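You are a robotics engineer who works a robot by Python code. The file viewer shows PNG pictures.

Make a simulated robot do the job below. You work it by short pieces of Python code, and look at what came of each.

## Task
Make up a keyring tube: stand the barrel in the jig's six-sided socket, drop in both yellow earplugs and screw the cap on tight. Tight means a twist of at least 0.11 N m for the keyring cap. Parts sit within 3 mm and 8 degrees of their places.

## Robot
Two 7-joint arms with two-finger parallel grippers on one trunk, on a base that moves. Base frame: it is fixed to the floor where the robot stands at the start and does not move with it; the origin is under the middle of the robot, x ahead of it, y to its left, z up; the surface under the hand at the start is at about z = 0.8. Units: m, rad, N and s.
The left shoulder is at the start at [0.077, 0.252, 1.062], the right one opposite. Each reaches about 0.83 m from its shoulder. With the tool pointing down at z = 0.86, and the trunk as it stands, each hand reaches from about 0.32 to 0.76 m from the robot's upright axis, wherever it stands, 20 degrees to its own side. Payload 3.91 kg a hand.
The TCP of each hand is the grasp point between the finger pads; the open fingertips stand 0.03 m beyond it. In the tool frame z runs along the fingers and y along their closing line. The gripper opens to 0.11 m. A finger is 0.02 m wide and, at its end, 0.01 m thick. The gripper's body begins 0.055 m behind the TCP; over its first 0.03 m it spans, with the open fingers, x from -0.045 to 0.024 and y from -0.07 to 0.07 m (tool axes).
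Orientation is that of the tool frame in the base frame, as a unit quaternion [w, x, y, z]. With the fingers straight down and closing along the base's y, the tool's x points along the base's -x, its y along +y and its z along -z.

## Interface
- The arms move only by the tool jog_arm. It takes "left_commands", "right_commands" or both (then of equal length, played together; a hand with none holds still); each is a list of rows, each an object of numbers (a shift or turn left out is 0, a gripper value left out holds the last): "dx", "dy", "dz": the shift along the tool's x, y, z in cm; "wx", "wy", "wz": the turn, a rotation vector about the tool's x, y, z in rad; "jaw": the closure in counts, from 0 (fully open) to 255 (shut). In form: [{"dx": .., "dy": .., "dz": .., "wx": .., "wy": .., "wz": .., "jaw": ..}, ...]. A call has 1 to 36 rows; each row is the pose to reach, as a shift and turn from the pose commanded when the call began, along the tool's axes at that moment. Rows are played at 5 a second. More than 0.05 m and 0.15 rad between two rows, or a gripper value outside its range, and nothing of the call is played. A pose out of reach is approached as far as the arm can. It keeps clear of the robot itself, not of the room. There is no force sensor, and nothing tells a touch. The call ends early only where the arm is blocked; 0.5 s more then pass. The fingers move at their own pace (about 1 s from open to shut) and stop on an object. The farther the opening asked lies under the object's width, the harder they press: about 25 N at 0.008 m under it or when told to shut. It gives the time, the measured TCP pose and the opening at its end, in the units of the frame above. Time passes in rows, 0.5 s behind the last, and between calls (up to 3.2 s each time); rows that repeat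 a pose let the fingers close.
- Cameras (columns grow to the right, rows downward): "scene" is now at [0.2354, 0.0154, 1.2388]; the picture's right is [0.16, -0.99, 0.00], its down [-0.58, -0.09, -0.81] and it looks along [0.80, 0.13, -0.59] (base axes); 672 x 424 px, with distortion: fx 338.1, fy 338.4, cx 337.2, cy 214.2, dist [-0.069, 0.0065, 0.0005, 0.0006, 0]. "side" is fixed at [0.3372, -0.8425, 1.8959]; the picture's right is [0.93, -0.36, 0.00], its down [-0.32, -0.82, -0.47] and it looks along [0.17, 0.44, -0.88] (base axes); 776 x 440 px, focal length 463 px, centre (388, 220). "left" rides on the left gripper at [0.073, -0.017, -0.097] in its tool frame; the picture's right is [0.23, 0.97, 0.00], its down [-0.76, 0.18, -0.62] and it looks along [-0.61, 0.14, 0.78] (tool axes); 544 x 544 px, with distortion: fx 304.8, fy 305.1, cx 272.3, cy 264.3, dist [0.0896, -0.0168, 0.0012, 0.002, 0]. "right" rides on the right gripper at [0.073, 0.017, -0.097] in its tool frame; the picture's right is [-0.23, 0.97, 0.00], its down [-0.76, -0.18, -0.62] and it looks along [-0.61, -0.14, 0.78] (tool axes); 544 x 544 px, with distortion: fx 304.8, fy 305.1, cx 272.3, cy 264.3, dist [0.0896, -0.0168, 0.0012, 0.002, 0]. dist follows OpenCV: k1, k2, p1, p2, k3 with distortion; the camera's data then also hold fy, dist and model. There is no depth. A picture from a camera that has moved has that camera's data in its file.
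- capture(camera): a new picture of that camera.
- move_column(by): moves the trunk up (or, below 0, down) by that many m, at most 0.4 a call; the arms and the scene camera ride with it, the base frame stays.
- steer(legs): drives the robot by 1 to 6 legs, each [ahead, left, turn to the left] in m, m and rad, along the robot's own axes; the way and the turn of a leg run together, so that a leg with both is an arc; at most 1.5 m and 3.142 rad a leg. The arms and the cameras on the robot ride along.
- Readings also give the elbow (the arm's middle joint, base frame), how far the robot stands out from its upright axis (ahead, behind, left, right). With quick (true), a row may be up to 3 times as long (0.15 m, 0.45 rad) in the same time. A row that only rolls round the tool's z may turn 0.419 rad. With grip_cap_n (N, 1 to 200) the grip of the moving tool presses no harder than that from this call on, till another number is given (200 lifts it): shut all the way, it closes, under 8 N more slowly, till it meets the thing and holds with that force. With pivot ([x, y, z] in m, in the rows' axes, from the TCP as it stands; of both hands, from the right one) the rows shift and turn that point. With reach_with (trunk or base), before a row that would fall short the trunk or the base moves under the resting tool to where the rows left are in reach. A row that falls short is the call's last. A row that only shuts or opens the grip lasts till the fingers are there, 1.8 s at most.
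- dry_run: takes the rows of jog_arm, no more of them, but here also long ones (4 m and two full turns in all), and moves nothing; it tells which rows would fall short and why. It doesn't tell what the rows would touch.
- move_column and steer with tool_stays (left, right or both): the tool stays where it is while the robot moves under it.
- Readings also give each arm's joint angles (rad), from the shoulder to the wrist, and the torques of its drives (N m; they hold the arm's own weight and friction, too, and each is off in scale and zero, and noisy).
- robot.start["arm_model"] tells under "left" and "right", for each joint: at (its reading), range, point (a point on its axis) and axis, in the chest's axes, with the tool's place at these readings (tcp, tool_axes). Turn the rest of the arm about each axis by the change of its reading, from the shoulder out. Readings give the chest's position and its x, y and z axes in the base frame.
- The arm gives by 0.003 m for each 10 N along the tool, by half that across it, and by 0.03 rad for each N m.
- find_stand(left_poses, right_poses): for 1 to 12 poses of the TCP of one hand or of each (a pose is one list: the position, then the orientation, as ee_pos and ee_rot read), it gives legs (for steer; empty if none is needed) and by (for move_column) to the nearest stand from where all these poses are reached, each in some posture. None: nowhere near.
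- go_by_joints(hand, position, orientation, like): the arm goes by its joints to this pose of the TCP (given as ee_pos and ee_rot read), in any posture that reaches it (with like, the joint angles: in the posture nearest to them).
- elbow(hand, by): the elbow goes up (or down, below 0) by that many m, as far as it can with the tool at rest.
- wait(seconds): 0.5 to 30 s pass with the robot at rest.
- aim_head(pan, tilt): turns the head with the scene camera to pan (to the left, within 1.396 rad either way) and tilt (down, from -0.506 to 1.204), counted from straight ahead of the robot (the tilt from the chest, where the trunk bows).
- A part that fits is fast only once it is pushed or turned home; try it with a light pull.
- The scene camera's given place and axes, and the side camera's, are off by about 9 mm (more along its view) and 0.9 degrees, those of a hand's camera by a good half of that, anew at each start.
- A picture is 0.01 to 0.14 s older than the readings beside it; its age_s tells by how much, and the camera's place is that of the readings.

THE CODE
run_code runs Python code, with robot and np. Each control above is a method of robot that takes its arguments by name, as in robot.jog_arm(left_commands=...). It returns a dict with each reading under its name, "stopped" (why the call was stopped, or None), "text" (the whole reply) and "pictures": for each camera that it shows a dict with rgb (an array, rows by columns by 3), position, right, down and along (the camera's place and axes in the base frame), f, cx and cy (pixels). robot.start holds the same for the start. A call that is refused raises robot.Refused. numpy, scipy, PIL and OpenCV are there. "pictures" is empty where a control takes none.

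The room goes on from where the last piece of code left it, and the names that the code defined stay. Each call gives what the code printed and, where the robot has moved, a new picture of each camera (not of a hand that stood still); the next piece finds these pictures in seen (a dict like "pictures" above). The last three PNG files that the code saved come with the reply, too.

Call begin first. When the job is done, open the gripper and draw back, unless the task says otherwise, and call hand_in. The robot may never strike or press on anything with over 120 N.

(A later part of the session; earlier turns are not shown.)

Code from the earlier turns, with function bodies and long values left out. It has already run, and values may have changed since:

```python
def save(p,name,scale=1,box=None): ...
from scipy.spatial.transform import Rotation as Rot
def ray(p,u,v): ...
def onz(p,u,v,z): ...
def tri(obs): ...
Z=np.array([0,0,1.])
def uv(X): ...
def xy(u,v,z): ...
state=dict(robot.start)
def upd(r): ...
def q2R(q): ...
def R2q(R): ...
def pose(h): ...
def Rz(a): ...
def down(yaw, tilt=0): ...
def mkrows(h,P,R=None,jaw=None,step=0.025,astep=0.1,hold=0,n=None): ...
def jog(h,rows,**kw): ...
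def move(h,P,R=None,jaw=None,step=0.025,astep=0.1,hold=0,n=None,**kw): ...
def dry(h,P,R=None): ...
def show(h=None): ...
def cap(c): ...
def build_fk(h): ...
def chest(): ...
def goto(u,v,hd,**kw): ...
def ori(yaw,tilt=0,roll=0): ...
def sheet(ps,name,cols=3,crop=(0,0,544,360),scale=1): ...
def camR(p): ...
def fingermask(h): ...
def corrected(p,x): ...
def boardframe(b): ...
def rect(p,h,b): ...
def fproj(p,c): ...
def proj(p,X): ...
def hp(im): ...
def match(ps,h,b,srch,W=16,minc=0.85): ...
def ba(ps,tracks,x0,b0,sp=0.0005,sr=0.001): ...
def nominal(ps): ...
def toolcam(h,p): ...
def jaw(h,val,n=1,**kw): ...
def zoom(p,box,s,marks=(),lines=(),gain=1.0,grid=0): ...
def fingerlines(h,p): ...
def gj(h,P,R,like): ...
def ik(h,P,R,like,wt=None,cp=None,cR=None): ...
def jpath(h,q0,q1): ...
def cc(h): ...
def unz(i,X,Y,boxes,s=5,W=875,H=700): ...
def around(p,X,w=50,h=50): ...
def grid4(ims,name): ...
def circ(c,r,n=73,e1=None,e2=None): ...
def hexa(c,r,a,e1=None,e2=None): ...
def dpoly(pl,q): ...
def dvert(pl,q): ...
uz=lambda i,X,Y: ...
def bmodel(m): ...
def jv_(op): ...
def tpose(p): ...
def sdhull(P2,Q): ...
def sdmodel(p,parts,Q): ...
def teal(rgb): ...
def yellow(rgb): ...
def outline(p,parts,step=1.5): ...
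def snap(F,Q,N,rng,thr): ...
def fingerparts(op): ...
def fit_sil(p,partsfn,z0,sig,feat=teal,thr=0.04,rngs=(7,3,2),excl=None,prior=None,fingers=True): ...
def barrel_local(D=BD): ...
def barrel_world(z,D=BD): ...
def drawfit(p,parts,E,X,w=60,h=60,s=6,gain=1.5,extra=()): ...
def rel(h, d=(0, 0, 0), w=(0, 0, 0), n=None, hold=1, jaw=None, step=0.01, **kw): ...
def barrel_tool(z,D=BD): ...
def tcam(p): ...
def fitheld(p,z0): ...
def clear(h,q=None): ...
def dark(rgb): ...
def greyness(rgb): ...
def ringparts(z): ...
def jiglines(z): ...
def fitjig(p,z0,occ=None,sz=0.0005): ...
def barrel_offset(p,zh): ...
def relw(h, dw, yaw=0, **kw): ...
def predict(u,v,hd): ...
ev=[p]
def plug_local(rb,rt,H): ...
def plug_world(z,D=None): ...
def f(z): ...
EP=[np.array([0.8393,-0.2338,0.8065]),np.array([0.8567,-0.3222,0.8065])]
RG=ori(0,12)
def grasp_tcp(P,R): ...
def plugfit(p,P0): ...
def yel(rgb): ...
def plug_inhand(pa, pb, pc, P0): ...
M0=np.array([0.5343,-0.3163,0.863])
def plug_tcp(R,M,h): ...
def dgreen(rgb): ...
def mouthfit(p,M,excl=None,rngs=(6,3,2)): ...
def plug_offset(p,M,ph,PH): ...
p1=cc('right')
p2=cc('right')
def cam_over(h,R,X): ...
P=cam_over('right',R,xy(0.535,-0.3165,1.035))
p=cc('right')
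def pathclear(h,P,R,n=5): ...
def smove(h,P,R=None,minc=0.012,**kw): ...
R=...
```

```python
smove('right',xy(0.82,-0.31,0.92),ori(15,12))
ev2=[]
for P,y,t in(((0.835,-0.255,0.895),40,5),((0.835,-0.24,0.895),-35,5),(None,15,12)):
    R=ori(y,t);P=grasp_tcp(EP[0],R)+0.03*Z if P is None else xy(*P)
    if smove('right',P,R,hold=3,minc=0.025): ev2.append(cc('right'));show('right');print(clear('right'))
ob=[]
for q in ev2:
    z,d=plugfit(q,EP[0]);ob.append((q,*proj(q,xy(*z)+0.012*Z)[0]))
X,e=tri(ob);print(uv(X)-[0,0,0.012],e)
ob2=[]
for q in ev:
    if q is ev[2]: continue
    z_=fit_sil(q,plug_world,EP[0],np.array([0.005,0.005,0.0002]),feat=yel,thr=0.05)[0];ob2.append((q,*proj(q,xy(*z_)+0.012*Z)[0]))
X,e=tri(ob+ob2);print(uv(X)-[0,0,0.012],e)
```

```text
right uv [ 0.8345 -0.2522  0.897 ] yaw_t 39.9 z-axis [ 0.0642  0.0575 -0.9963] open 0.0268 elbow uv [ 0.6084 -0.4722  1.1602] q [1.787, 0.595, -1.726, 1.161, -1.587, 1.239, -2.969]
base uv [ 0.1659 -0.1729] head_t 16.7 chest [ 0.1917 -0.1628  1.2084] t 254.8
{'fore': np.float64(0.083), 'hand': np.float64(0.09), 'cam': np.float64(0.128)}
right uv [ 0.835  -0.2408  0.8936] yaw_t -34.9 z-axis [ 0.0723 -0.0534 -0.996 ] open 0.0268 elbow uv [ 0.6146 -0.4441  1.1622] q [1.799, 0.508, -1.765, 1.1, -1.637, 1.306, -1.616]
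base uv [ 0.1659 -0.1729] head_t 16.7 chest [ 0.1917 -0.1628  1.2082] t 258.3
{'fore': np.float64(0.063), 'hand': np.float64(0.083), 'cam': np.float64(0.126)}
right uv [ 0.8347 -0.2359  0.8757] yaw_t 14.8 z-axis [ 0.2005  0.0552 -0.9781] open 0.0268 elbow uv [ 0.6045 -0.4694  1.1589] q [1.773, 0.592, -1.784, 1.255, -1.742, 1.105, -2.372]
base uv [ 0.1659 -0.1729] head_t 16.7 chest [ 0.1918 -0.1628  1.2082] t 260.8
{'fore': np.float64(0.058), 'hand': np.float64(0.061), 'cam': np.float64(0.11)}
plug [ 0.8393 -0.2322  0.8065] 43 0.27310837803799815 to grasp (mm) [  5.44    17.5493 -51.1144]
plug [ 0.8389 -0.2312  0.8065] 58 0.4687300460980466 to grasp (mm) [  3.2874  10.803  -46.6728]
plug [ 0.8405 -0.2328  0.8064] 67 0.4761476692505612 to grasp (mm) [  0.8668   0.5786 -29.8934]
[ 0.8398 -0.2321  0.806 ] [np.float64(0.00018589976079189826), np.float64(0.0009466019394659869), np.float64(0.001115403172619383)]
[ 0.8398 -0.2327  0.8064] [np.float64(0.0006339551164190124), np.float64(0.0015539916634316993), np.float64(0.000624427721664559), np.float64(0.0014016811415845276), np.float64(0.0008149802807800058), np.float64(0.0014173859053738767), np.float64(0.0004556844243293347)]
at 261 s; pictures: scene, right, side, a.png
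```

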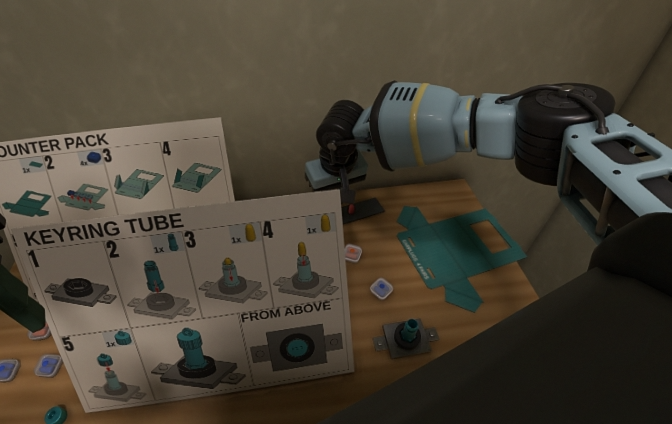

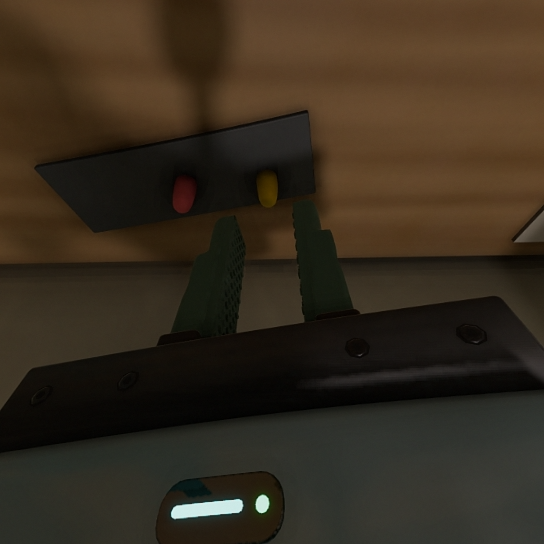

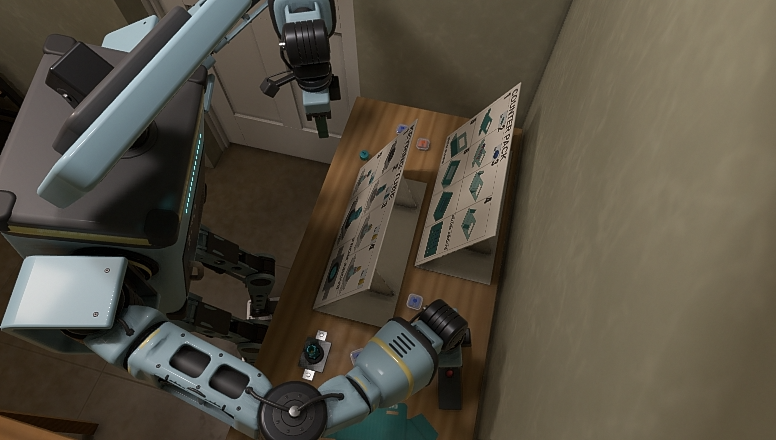

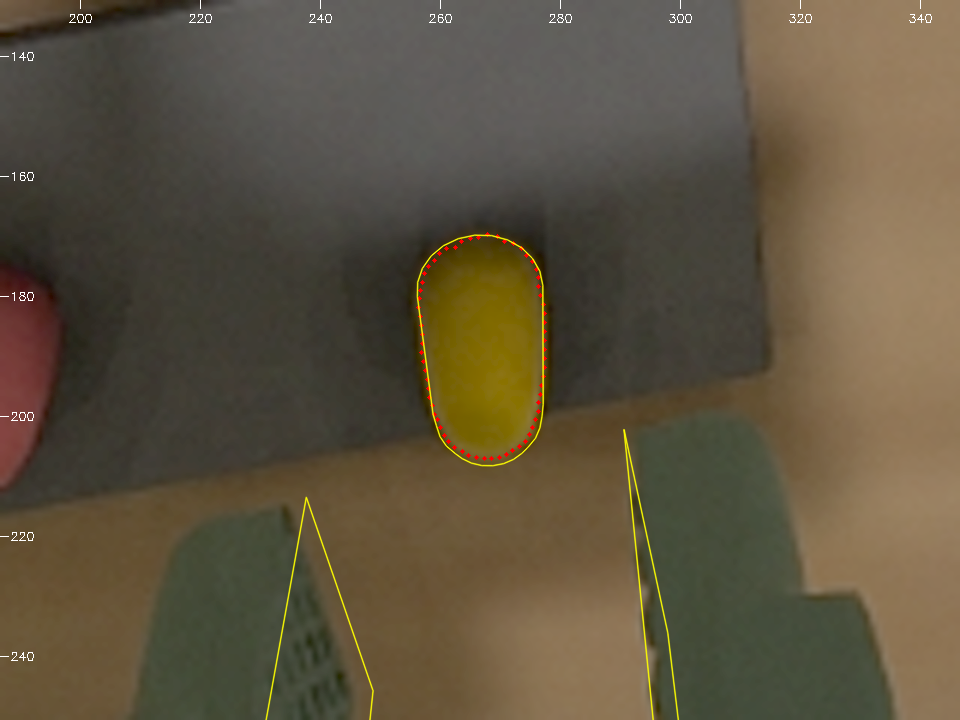

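```python
relw('right',(d[0]-0.0005,d[1]-0.0003,-0.004),hold=1)
relw('right',(0,0,-0.026),hold=3,step=0.007);show('right');print(clear('right'))
p=cc('right');z,d=plugfit(p,z)
```

```text
right uv [ 0.8353 -0.2354  0.8451] yaw_t 14.7 z-axis [ 0.2023  0.0559 -0.9777] open 0.0268 elbow uv [ 0.6033 -0.4609  1.1407] q [1.721, 0.564, -1.789, 1.196, -1.758, 1.056, -2.386]
base uv [ 0.1659 -0.1729] head_t 16.7 chest [ 0.1917 -0.1628  1.2082] t 262.8
{'fore': np.float64(0.059), 'hand': np.float64(0.069), 'cam': np.float64(0.125)}
plug [ 0.8372 -0.2321  0.8063] 57 0.5047772854732836 to grasp (mm) [-1.716   0.6383  1.1297]
at 263 s; pictures: scene, right, side, a.png
```

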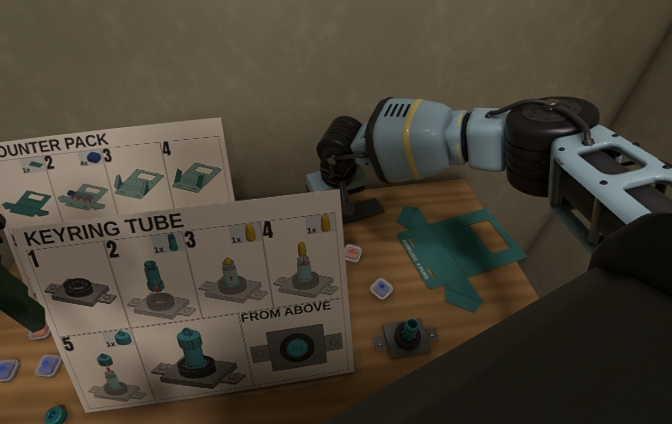

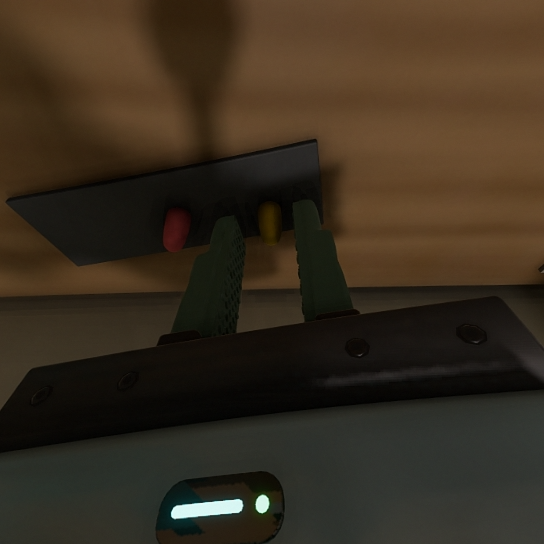

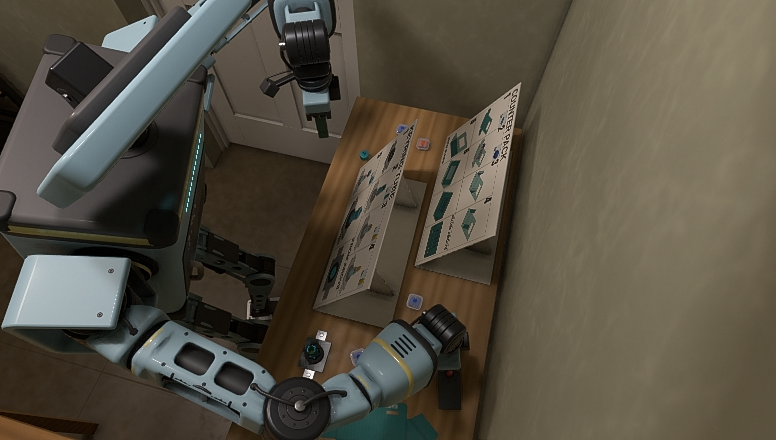

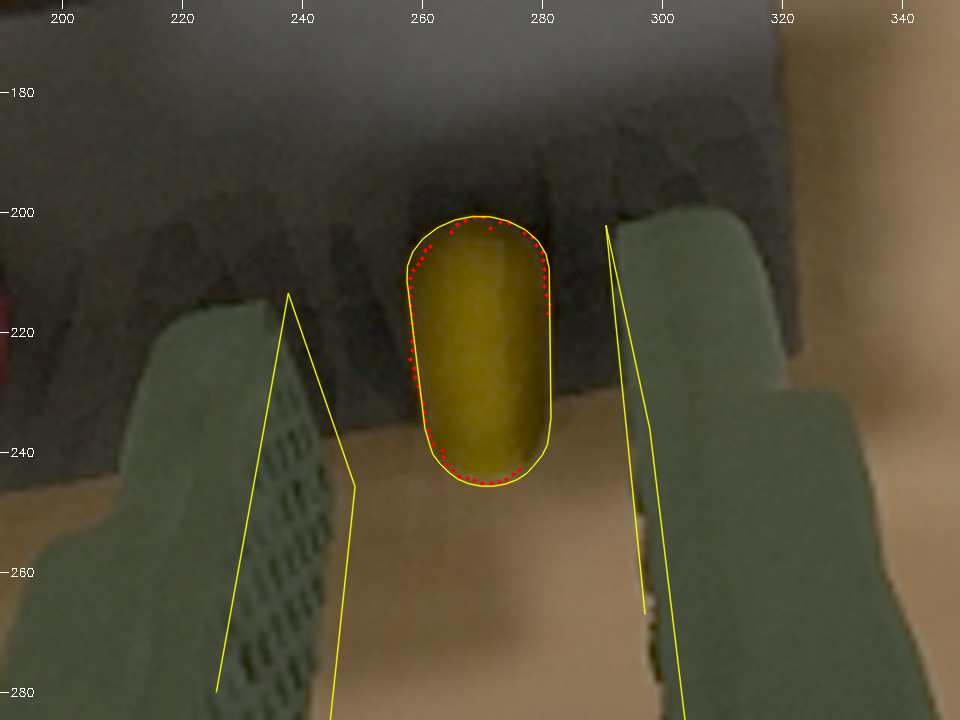

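```python
relw('right',(-0.0012,0.0011,0.0004),hold=3,jaw=jv_(0.019))
pa=cc('right');z,d=plugfit(pa,z)
dy=(tpose(pa)[1].T@xy(*d))[1]+0.0004;print('dy',dy)
if abs(dy)>0.0007: rel('right',(0,dy,0),hold=2);pa=cc('right');z,d=plugfit(pa,z)
jog('right',[dict(jaw=255)]*9,grip_cap_n=4);print(state['right_opening'])
pb=cc('right')
relw('right',(0,0,0.04),hold=2,step=0.007);show('right')
pc=cc('right')
save(np.hstack([zoom(q,(220,170,320,280),6,gain=1.9,grid=20) for q in(pa,pb,pc)]),'a.png')
ph,PH=plug_inhand(pa,pb,pc,z)
```

```text
plug [ 0.8394 -0.2326  0.8063] 33 0.22571591790127624 to grasp (mm) [ 0.39   -1.0687 -0.2215]
dy -0.0007338475299901188
plug [ 0.8395 -0.2322  0.8063] 46 0.2922437408201589 to grasp (mm) [0.4563 0.2106 0.0122]
0.0094
right uv [ 0.8342 -0.2342  0.8867] yaw_t 14.7 z-axis [ 0.2023  0.0559 -0.9777] open 0.0094 elbow uv [ 0.6052 -0.4722  1.1588] q [1.787, 0.597, -1.77, 1.271, -1.742, 1.127, -2.368]
base uv [ 0.1659 -0.1729] head_t 16.7 chest [ 0.1917 -0.1628  1.2082] t 268.7
before closing [ 2.5225  0.2945 39.7343  0.      0.    ]
held [ 2.5508 -0.3094 39.6891] [-0.0361  1.25  ] 21 0.1934969144685479
at 269 s; pictures: scene, right, side, a.png, b.png
```

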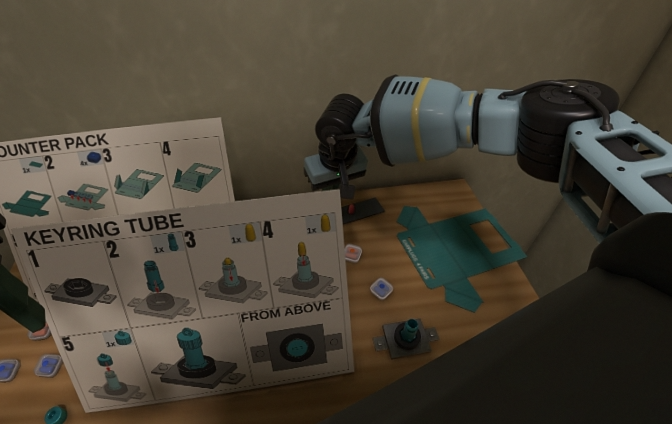

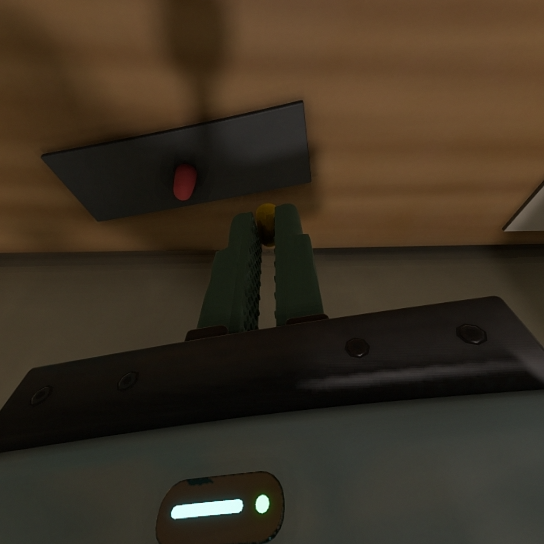

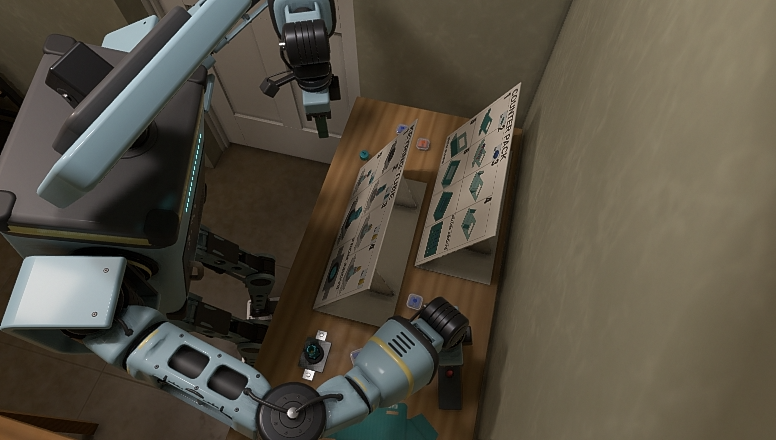

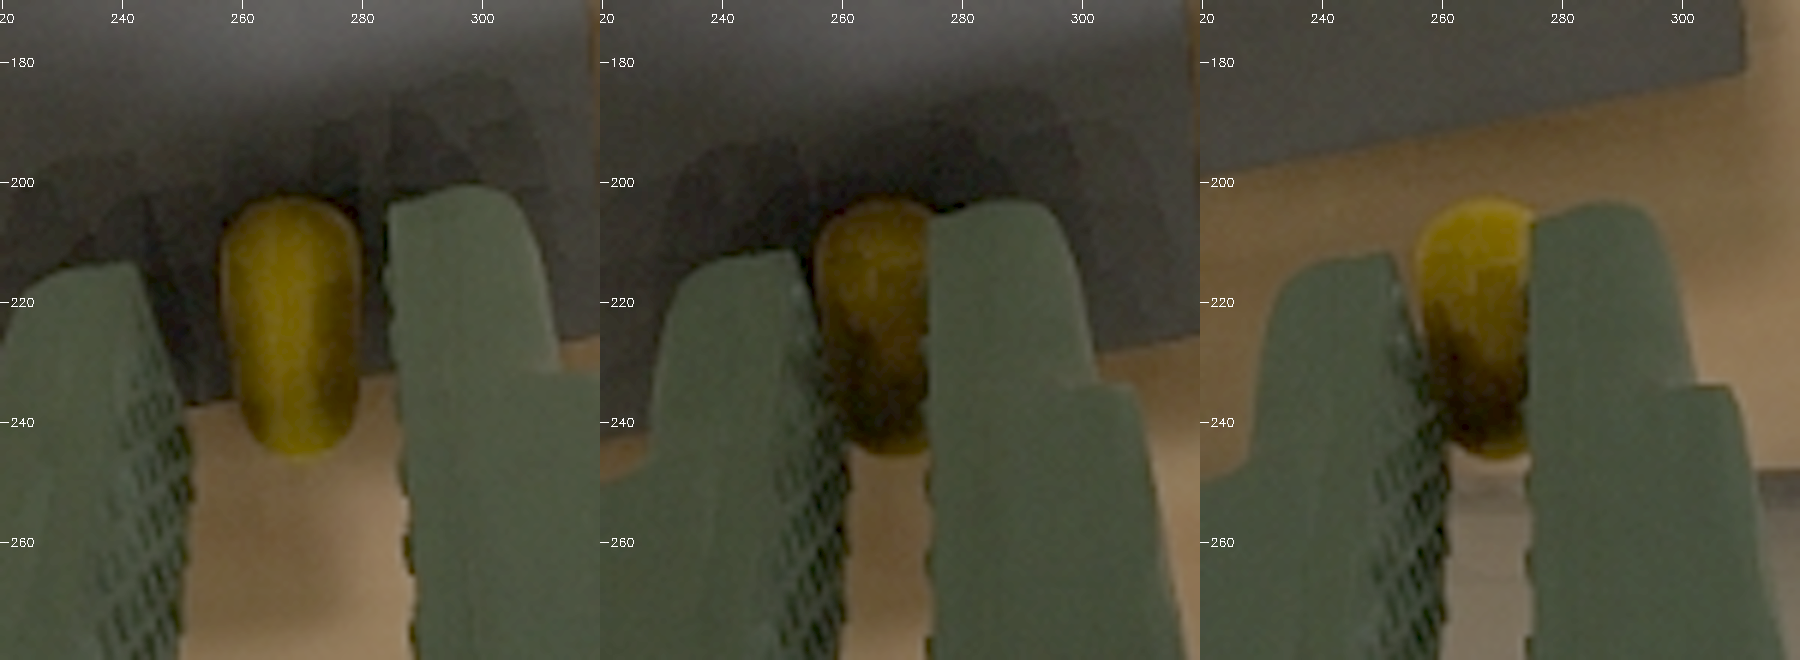

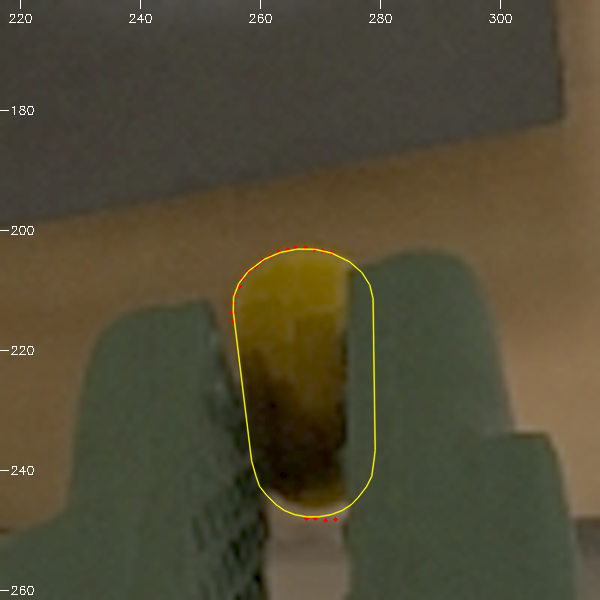

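```python
print(smove('right',xy(0.82,-0.32,0.93),ori(10,12)))
print(smove('right',xy(0.70,-0.37,0.97),RG))
goto(0.08,-0.17,12);show('right')
R=ori(25,12);M0=np.array([0.535,-0.3165,0.863])
smove('right',plug_tcp(R,M0,0.045),R,hold=1)
smove('right',plug_tcp(R,M0,0.025),R,hold=2)
p=cc('right');z,sd,E,res=mouthfit(p,M0);zm,d=plug_offset(p,z,ph,PH)
```

```text
True
True
right uv [ 0.5949 -0.4134  0.9698] yaw_t -4.7 z-axis [ 0.2089 -0.0162 -0.9778] open 0.0094 elbow uv [ 0.3878 -0.6655  1.2061] q [1.967, 1.183, -1.798, 2.056, -1.827, 1.332, -1.936]
base uv [ 0.0826 -0.1677] head_t 12.2 chest [ 0.1064 -0.1644  1.2099] t 273.4
mouth [ 0.5342 -0.3166  0.863 ] 51 jig [ 0.534  -0.3163  0.8096  0.0049] plug->mouth [ -0.2761   1.4444 -24.8476]
at 276 s; pictures: scene, right, left, side, a.png
```

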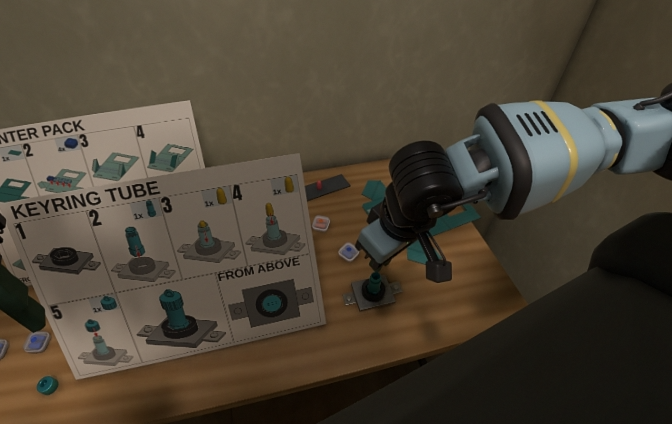

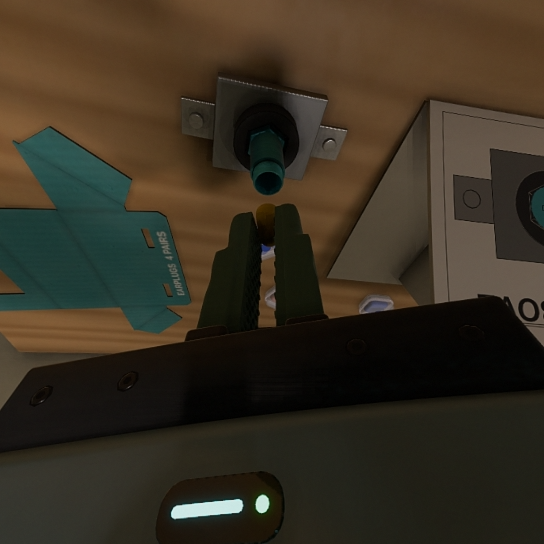

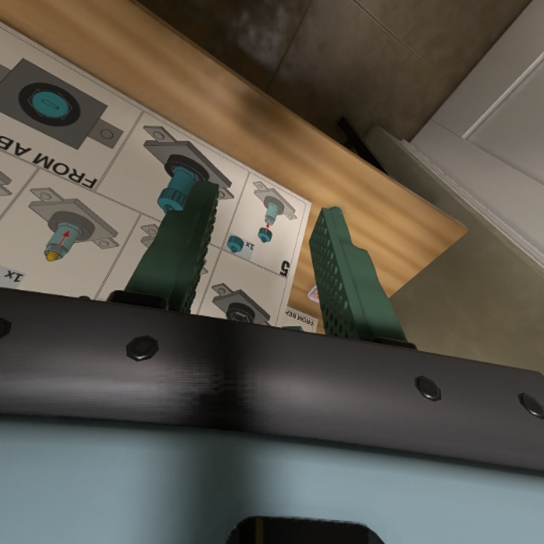

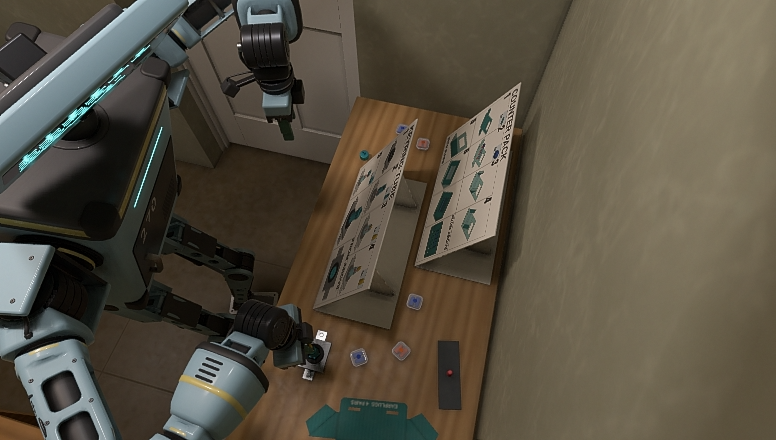

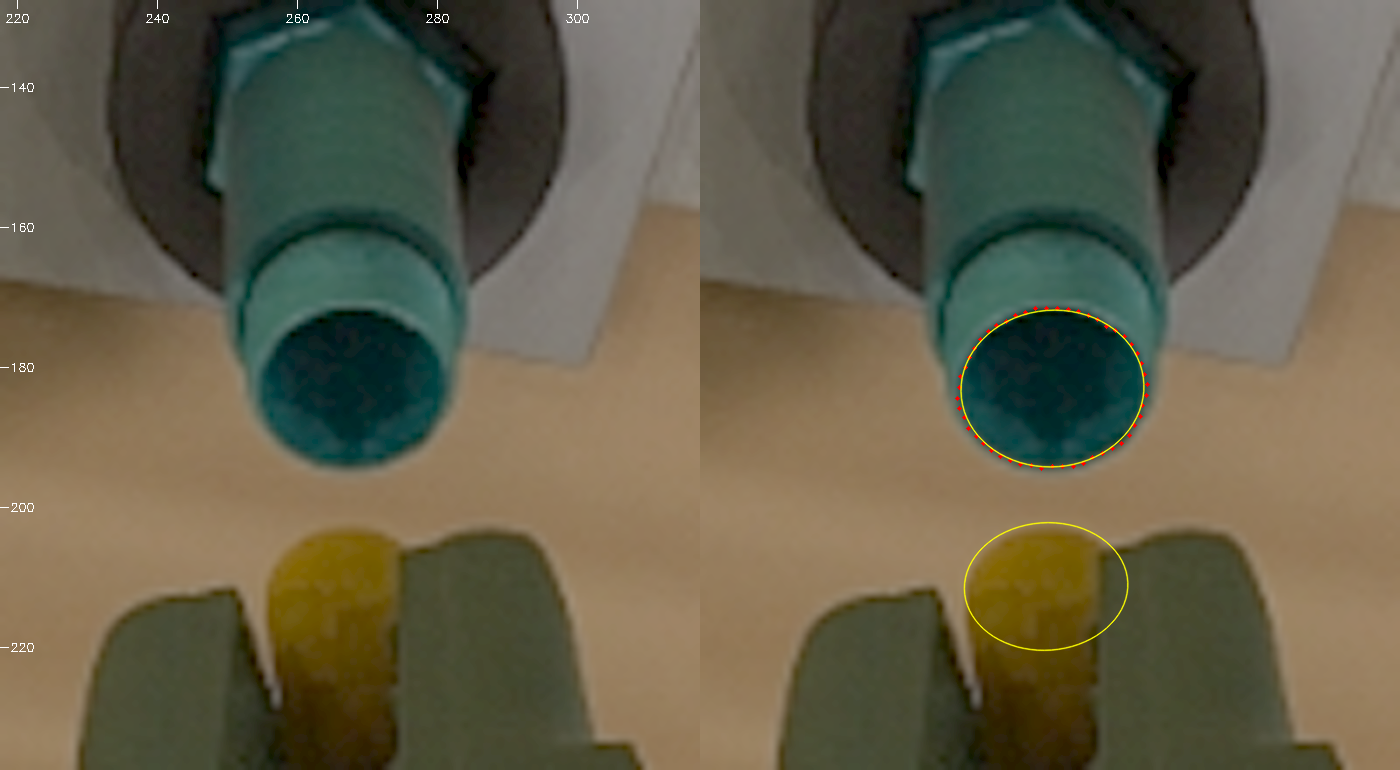

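```python
relw('right',(d[0]+0.0002,d[1],d[2]+0.009),hold=3,step=0.006)
p=cc('right');zm,d=plug_offset(p,zm,ph,PH)
relw('right',(0.7*d[0],0.7*d[1],-0.007),hold=3,step=0.004)
p=cc('right');zm,d=plug_offset(p,zm,ph,PH)
```

```text
mouth [ 0.5353 -0.3168  0.863 ] 30 jig [ 0.5348 -0.3167  0.8105  0.0064] plug->mouth [  0.1988   0.5572 -10.1271]
mouth [ 0.5352 -0.317   0.863 ] 20 jig [ 0.5343 -0.3171  0.8114  0.0056] plug->mouth [ 0.4097  0.0265 -4.0468]
at 278 s; pictures: scene, right, side, a.png
```

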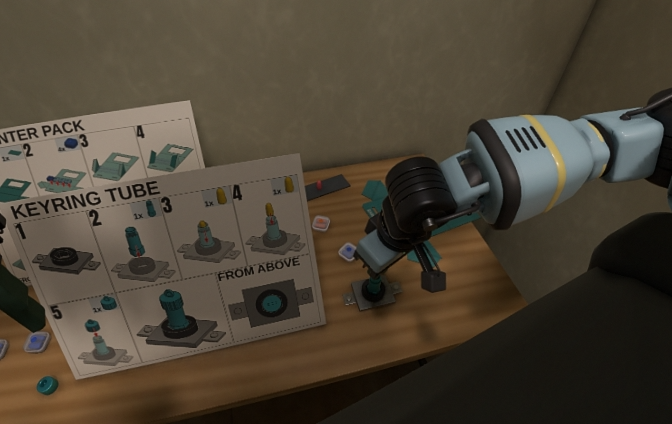

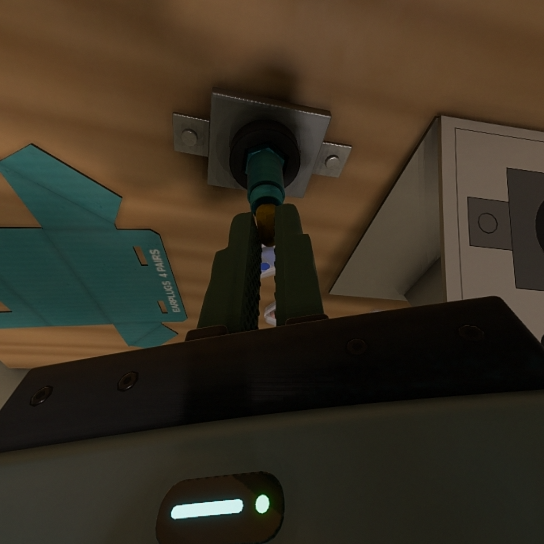

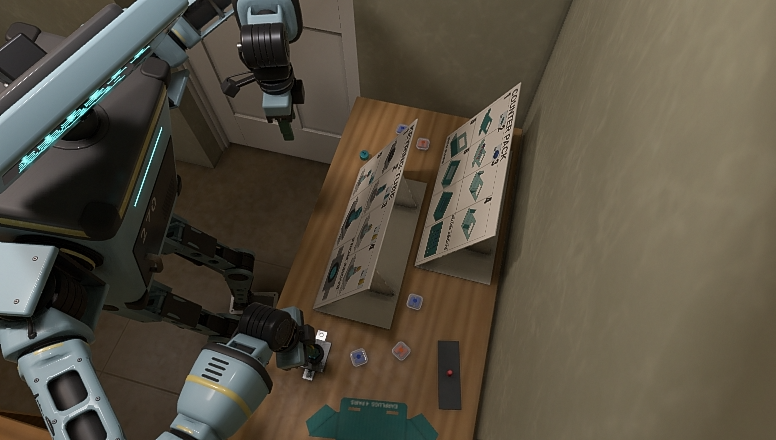

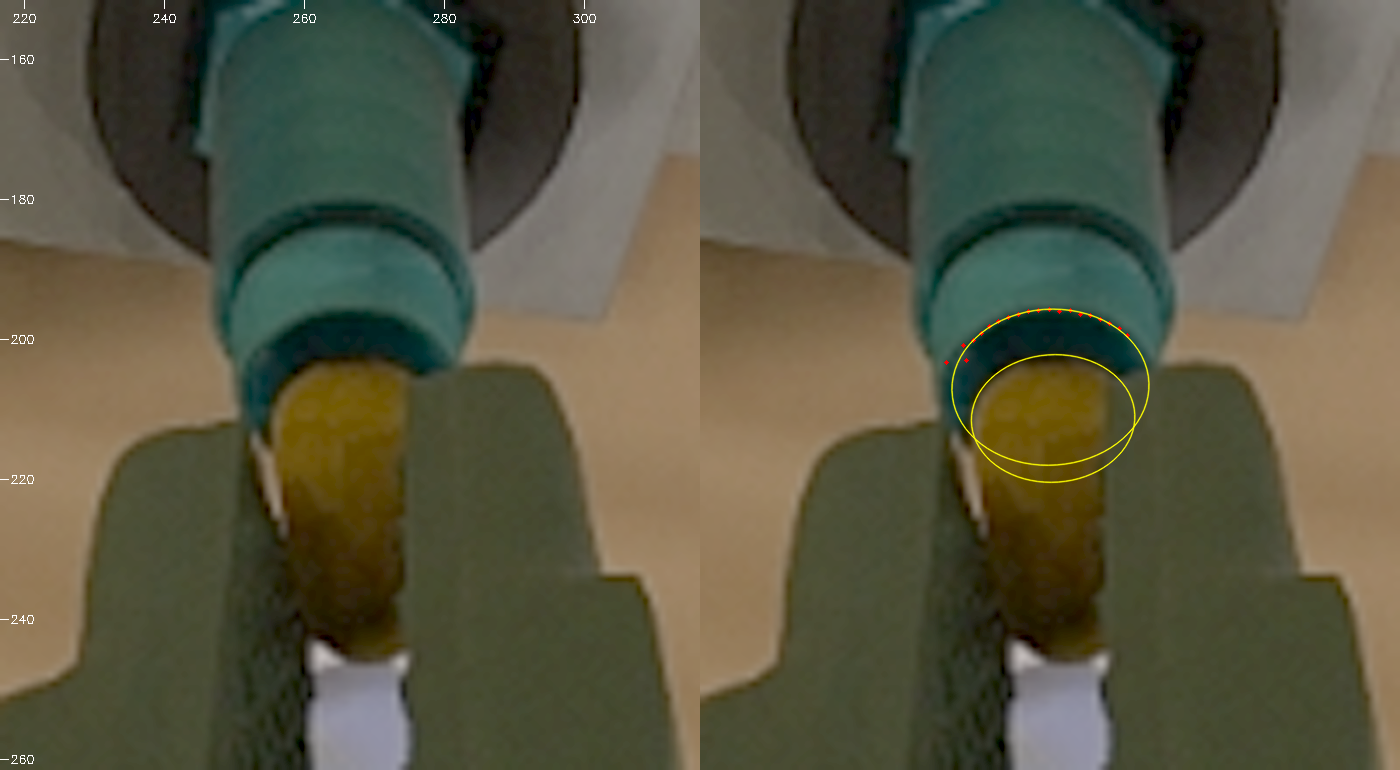

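```python
relw('right',(0,-0.0003,-0.005),hold=2,step=0.002)
p1=cc('right');print(uv(pose('right')[0]),state['right_joint torques'],state['right_opening'])
relw('right',(0,0,-0.0042),hold=2,step=0.002)
p2=cc('right');print(uv(pose('right')[0]),state['right_joint torques'],state['right_opening'])
for q in(p1,p2): tp,tR=tpose(q);print(uv(tp+tR@ph[:3]))
save(np.hstack([zoom(q,(225,165,310,265),7,gain=1.9,grid=20) for q in(p,p1,p2)]),'a.png')
```

```text
[ 0.5307 -0.3193  0.9004] [13.58, 0.61, 6.54, 0.9, -0.17, -0.03, -0.01] 0.0094
[ 0.5309 -0.3194  0.8951] [13.57, 1.27, 6.51, 0.7, -0.1, -0.12, -0.05] 0.0094
[ 0.5347 -0.317   0.8608]
[ 0.5358 -0.3168  0.8553]
at 281 s; pictures: scene, right, side, a.png
```

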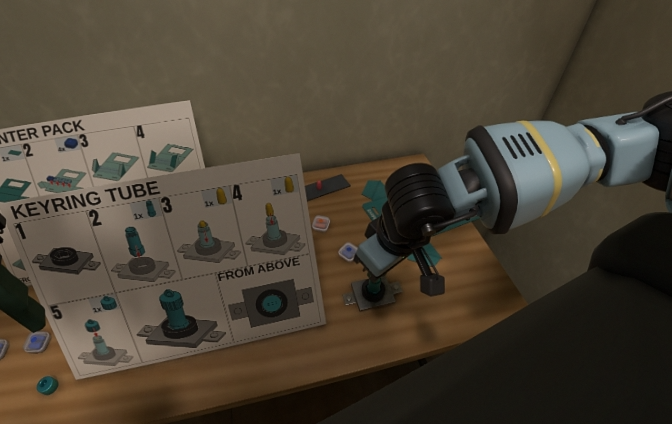

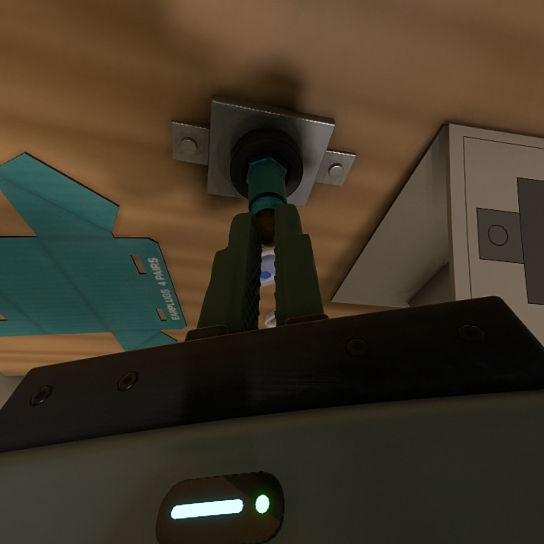

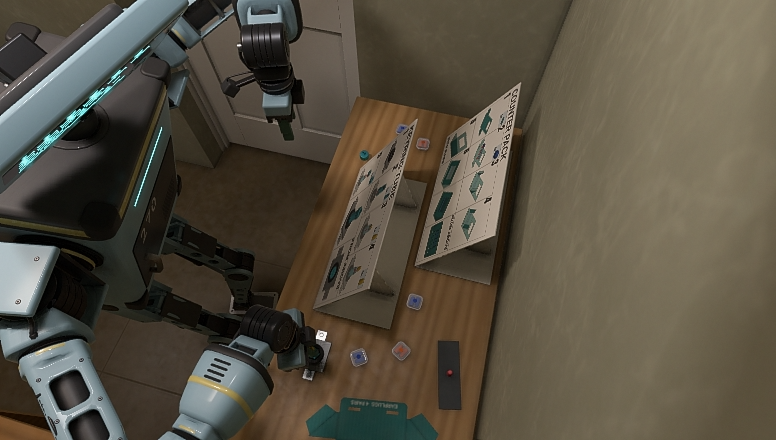

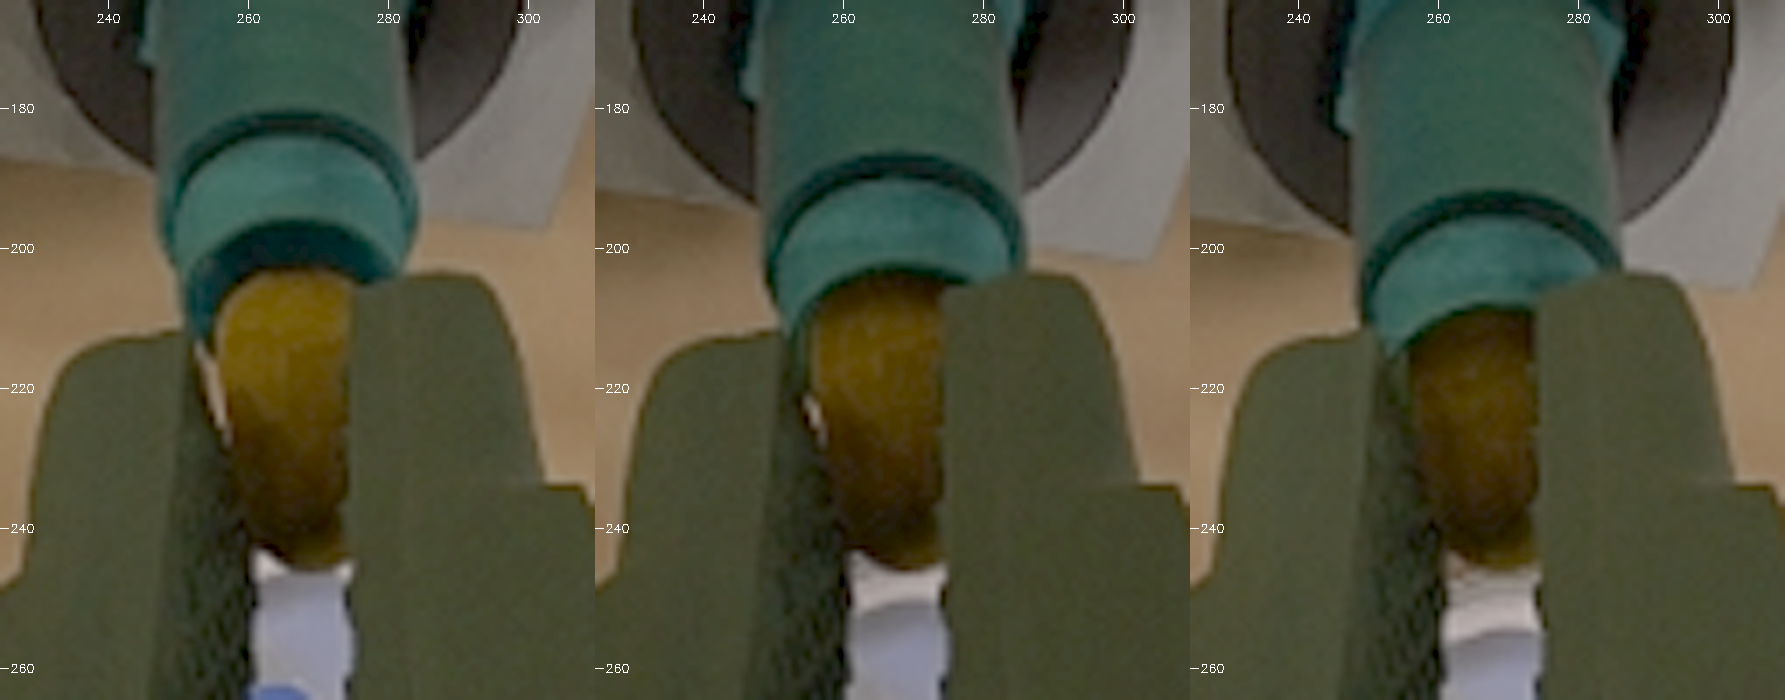

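```python
jaw('right',jv_(0.017),4);p1=cc('right');print(state['right_opening'])
relw('right',(0,0,0.025),hold=2,step=0.006)
p2=cc('right')
jaw('right',jv_(0.04),2)
R=ori(-5,0);smove('right',xy(0.56,-0.325,0.94),R,hold=2);p3=cc('right')
save(np.hstack([zoom(q,around(q,xy(*M0)-0.01*Z,42,50),7,gain=1.9,grid=20) for q in(p1,p2,p3)]),'a.png')
```

```text
0.0167
at 286 s; pictures: scene, right, side, a.png
```

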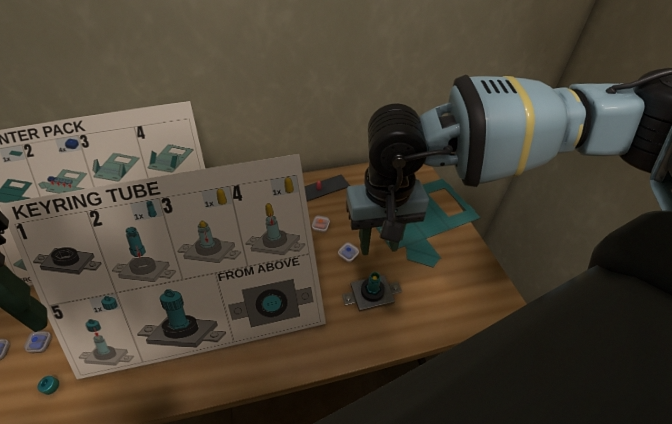

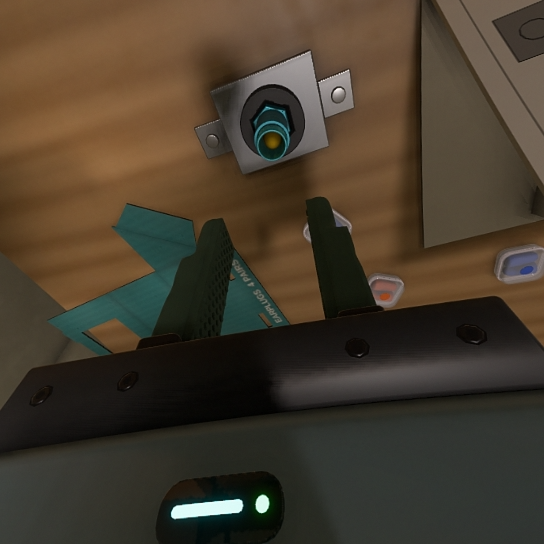

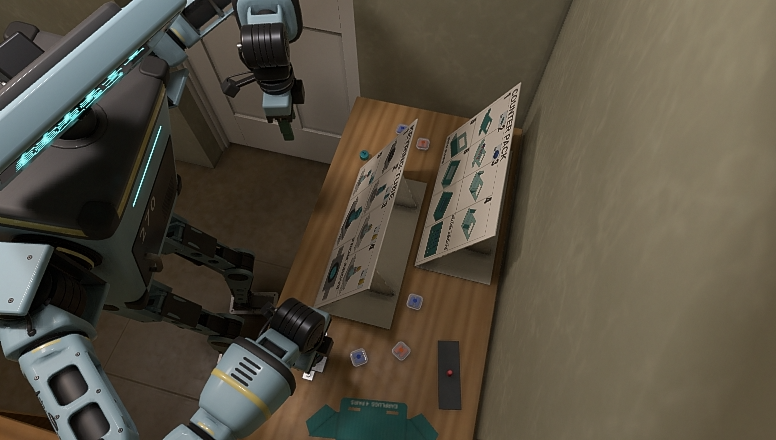

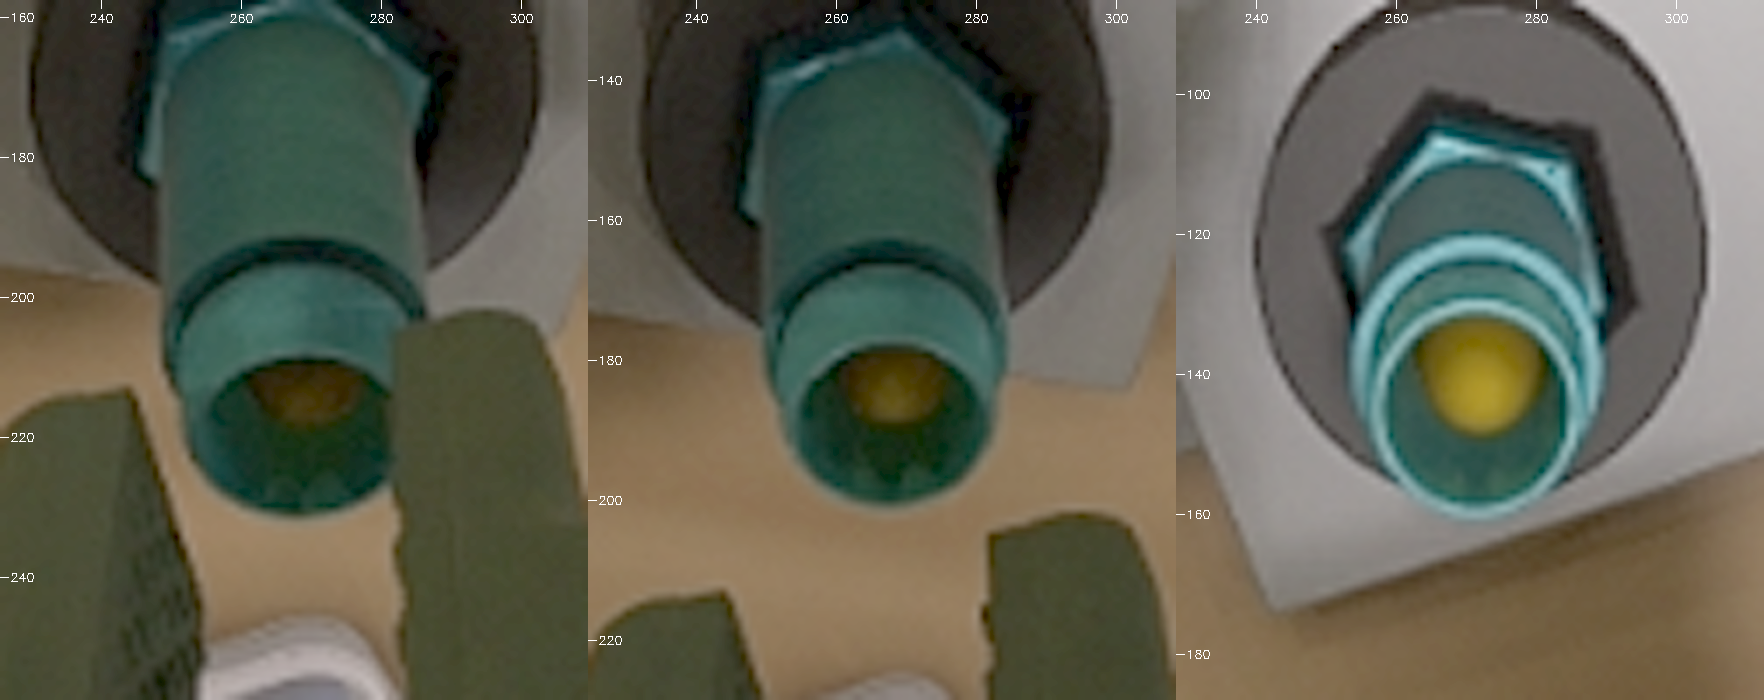

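```python
print(smove('right',xy(0.55,-0.40,1.04),ori(10,0)));show('right')
predict(0.06,-0.08,0)
goto(0.06,-0.08,0);show()
upd(robot.aim_head(pan=0.35,tilt=0.85))
print(smove('left',xy(0.44,0.23,1.02),ori(45),jaw=jv_(0.05)))
C0_=np.array([0.489,0.2497,0.8016])
cv=[]
for u,v,z,y,t in [(0.475,0.26,0.90,45,0),(0.455,0.255,0.875,0,25),(0.48,0.262,0.88,90,0)]:
    if smove('left',xy(u,v,z),ori(y,t),hold=2,minc=-0.02): cv.append(cc('left'));show('left');print(clear('left'))
```

```text
True
right uv [ 0.549  -0.3976  1.0392] yaw_t 10.1 z-axis [ 0.0052 -0.0021 -1.    ] open 0.0397 elbow uv [ 0.3871 -0.6622  1.2291] q [2.073, 1.171, -1.688, 2.091, -1.499, 1.573, -2.194]
base uv [ 0.0824 -0.1677] head_t 12.2 chest [ 0.1063 -0.1622  1.2091] t 287.6
left_ee_pos [0.4186 0.0818 1.1504]
left_elbow [0.3487 0.3773 1.2964]
right_ee_pos [ 0.4675 -0.4033  1.0392]
right_elbow [ 0.2534 -0.6277  1.2291]
left uv [0.4198 0.08   1.1504] yaw_t 4.9 z-axis [-0.0051  0.0024 -1.    ] open 0.0451 elbow uv [0.35   0.3766 1.2966] q [2.26, 0.761, -1.515, 2.157, -1.18, 1.681, -1.623]
right uv [ 0.4672 -0.4054  1.0406] yaw_t -2.4 z-axis [-0.0013 -0.0025 -1.    ] open 0.0397 elbow uv [ 0.2568 -0.6284  1.2299] q [2.073, 1.168, -1.688, 2.082, -1.492, 1.576, -2.197]
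base uv [ 0.0627 -0.0778] head_t -0.6 chest [ 0.0843 -0.0796  1.211 ] t 289.4
True
left uv [0.476  0.2612 0.8988] yaw_t 45.3 z-axis [-0.008   0.0063 -0.9999] open 0.0501 elbow uv [0.2681 0.4662 1.1848] q [1.829, 1.161, -1.843, 1.99, -1.738, 1.283, -1.485]
base uv [ 0.0626 -0.0776] head_t -0.6 chest [ 0.0857 -0.081   1.2113] t 294.8
{'fore': np.float64(0.092), 'hand': np.float64(0.016), 'cam': np.float64(0.113)}
left uv [0.4543 0.2558 0.8755] yaw_t -0.2 z-axis [ 0.4225 -0.0061 -0.9064] open 0.0501 elbow uv [0.2092 0.4861 1.176 ] q [1.735, 1.325, -1.969, 2.279, -2.438, 0.998, -1.883]
base uv [ 0.0626 -0.0776] head_t -0.6 chest [ 0.0842 -0.0808  1.2105] t 297.2
{'fore': np.float64(0.158), 'hand': np.float64(0.036), 'cam': np.float64(0.162)}
left uv [0.4798 0.2618 0.8809] yaw_t 90.5 z-axis [-0.0009  0.0027 -1.    ] open 0.0501 elbow uv [0.2702 0.4615 1.1683] q [1.721, 1.147, -1.768, 1.951, -1.782, 1.267, -0.709]
base uv [ 0.0626 -0.0776] head_t -0.6 chest [ 0.0842 -0.0808  1.2103] t 301.1
{'fore': np.float64(0.081), 'hand': np.float64(0.006), 'cam': np.float64(0.051)}
at 301 s; pictures: scene, right, left, side
```

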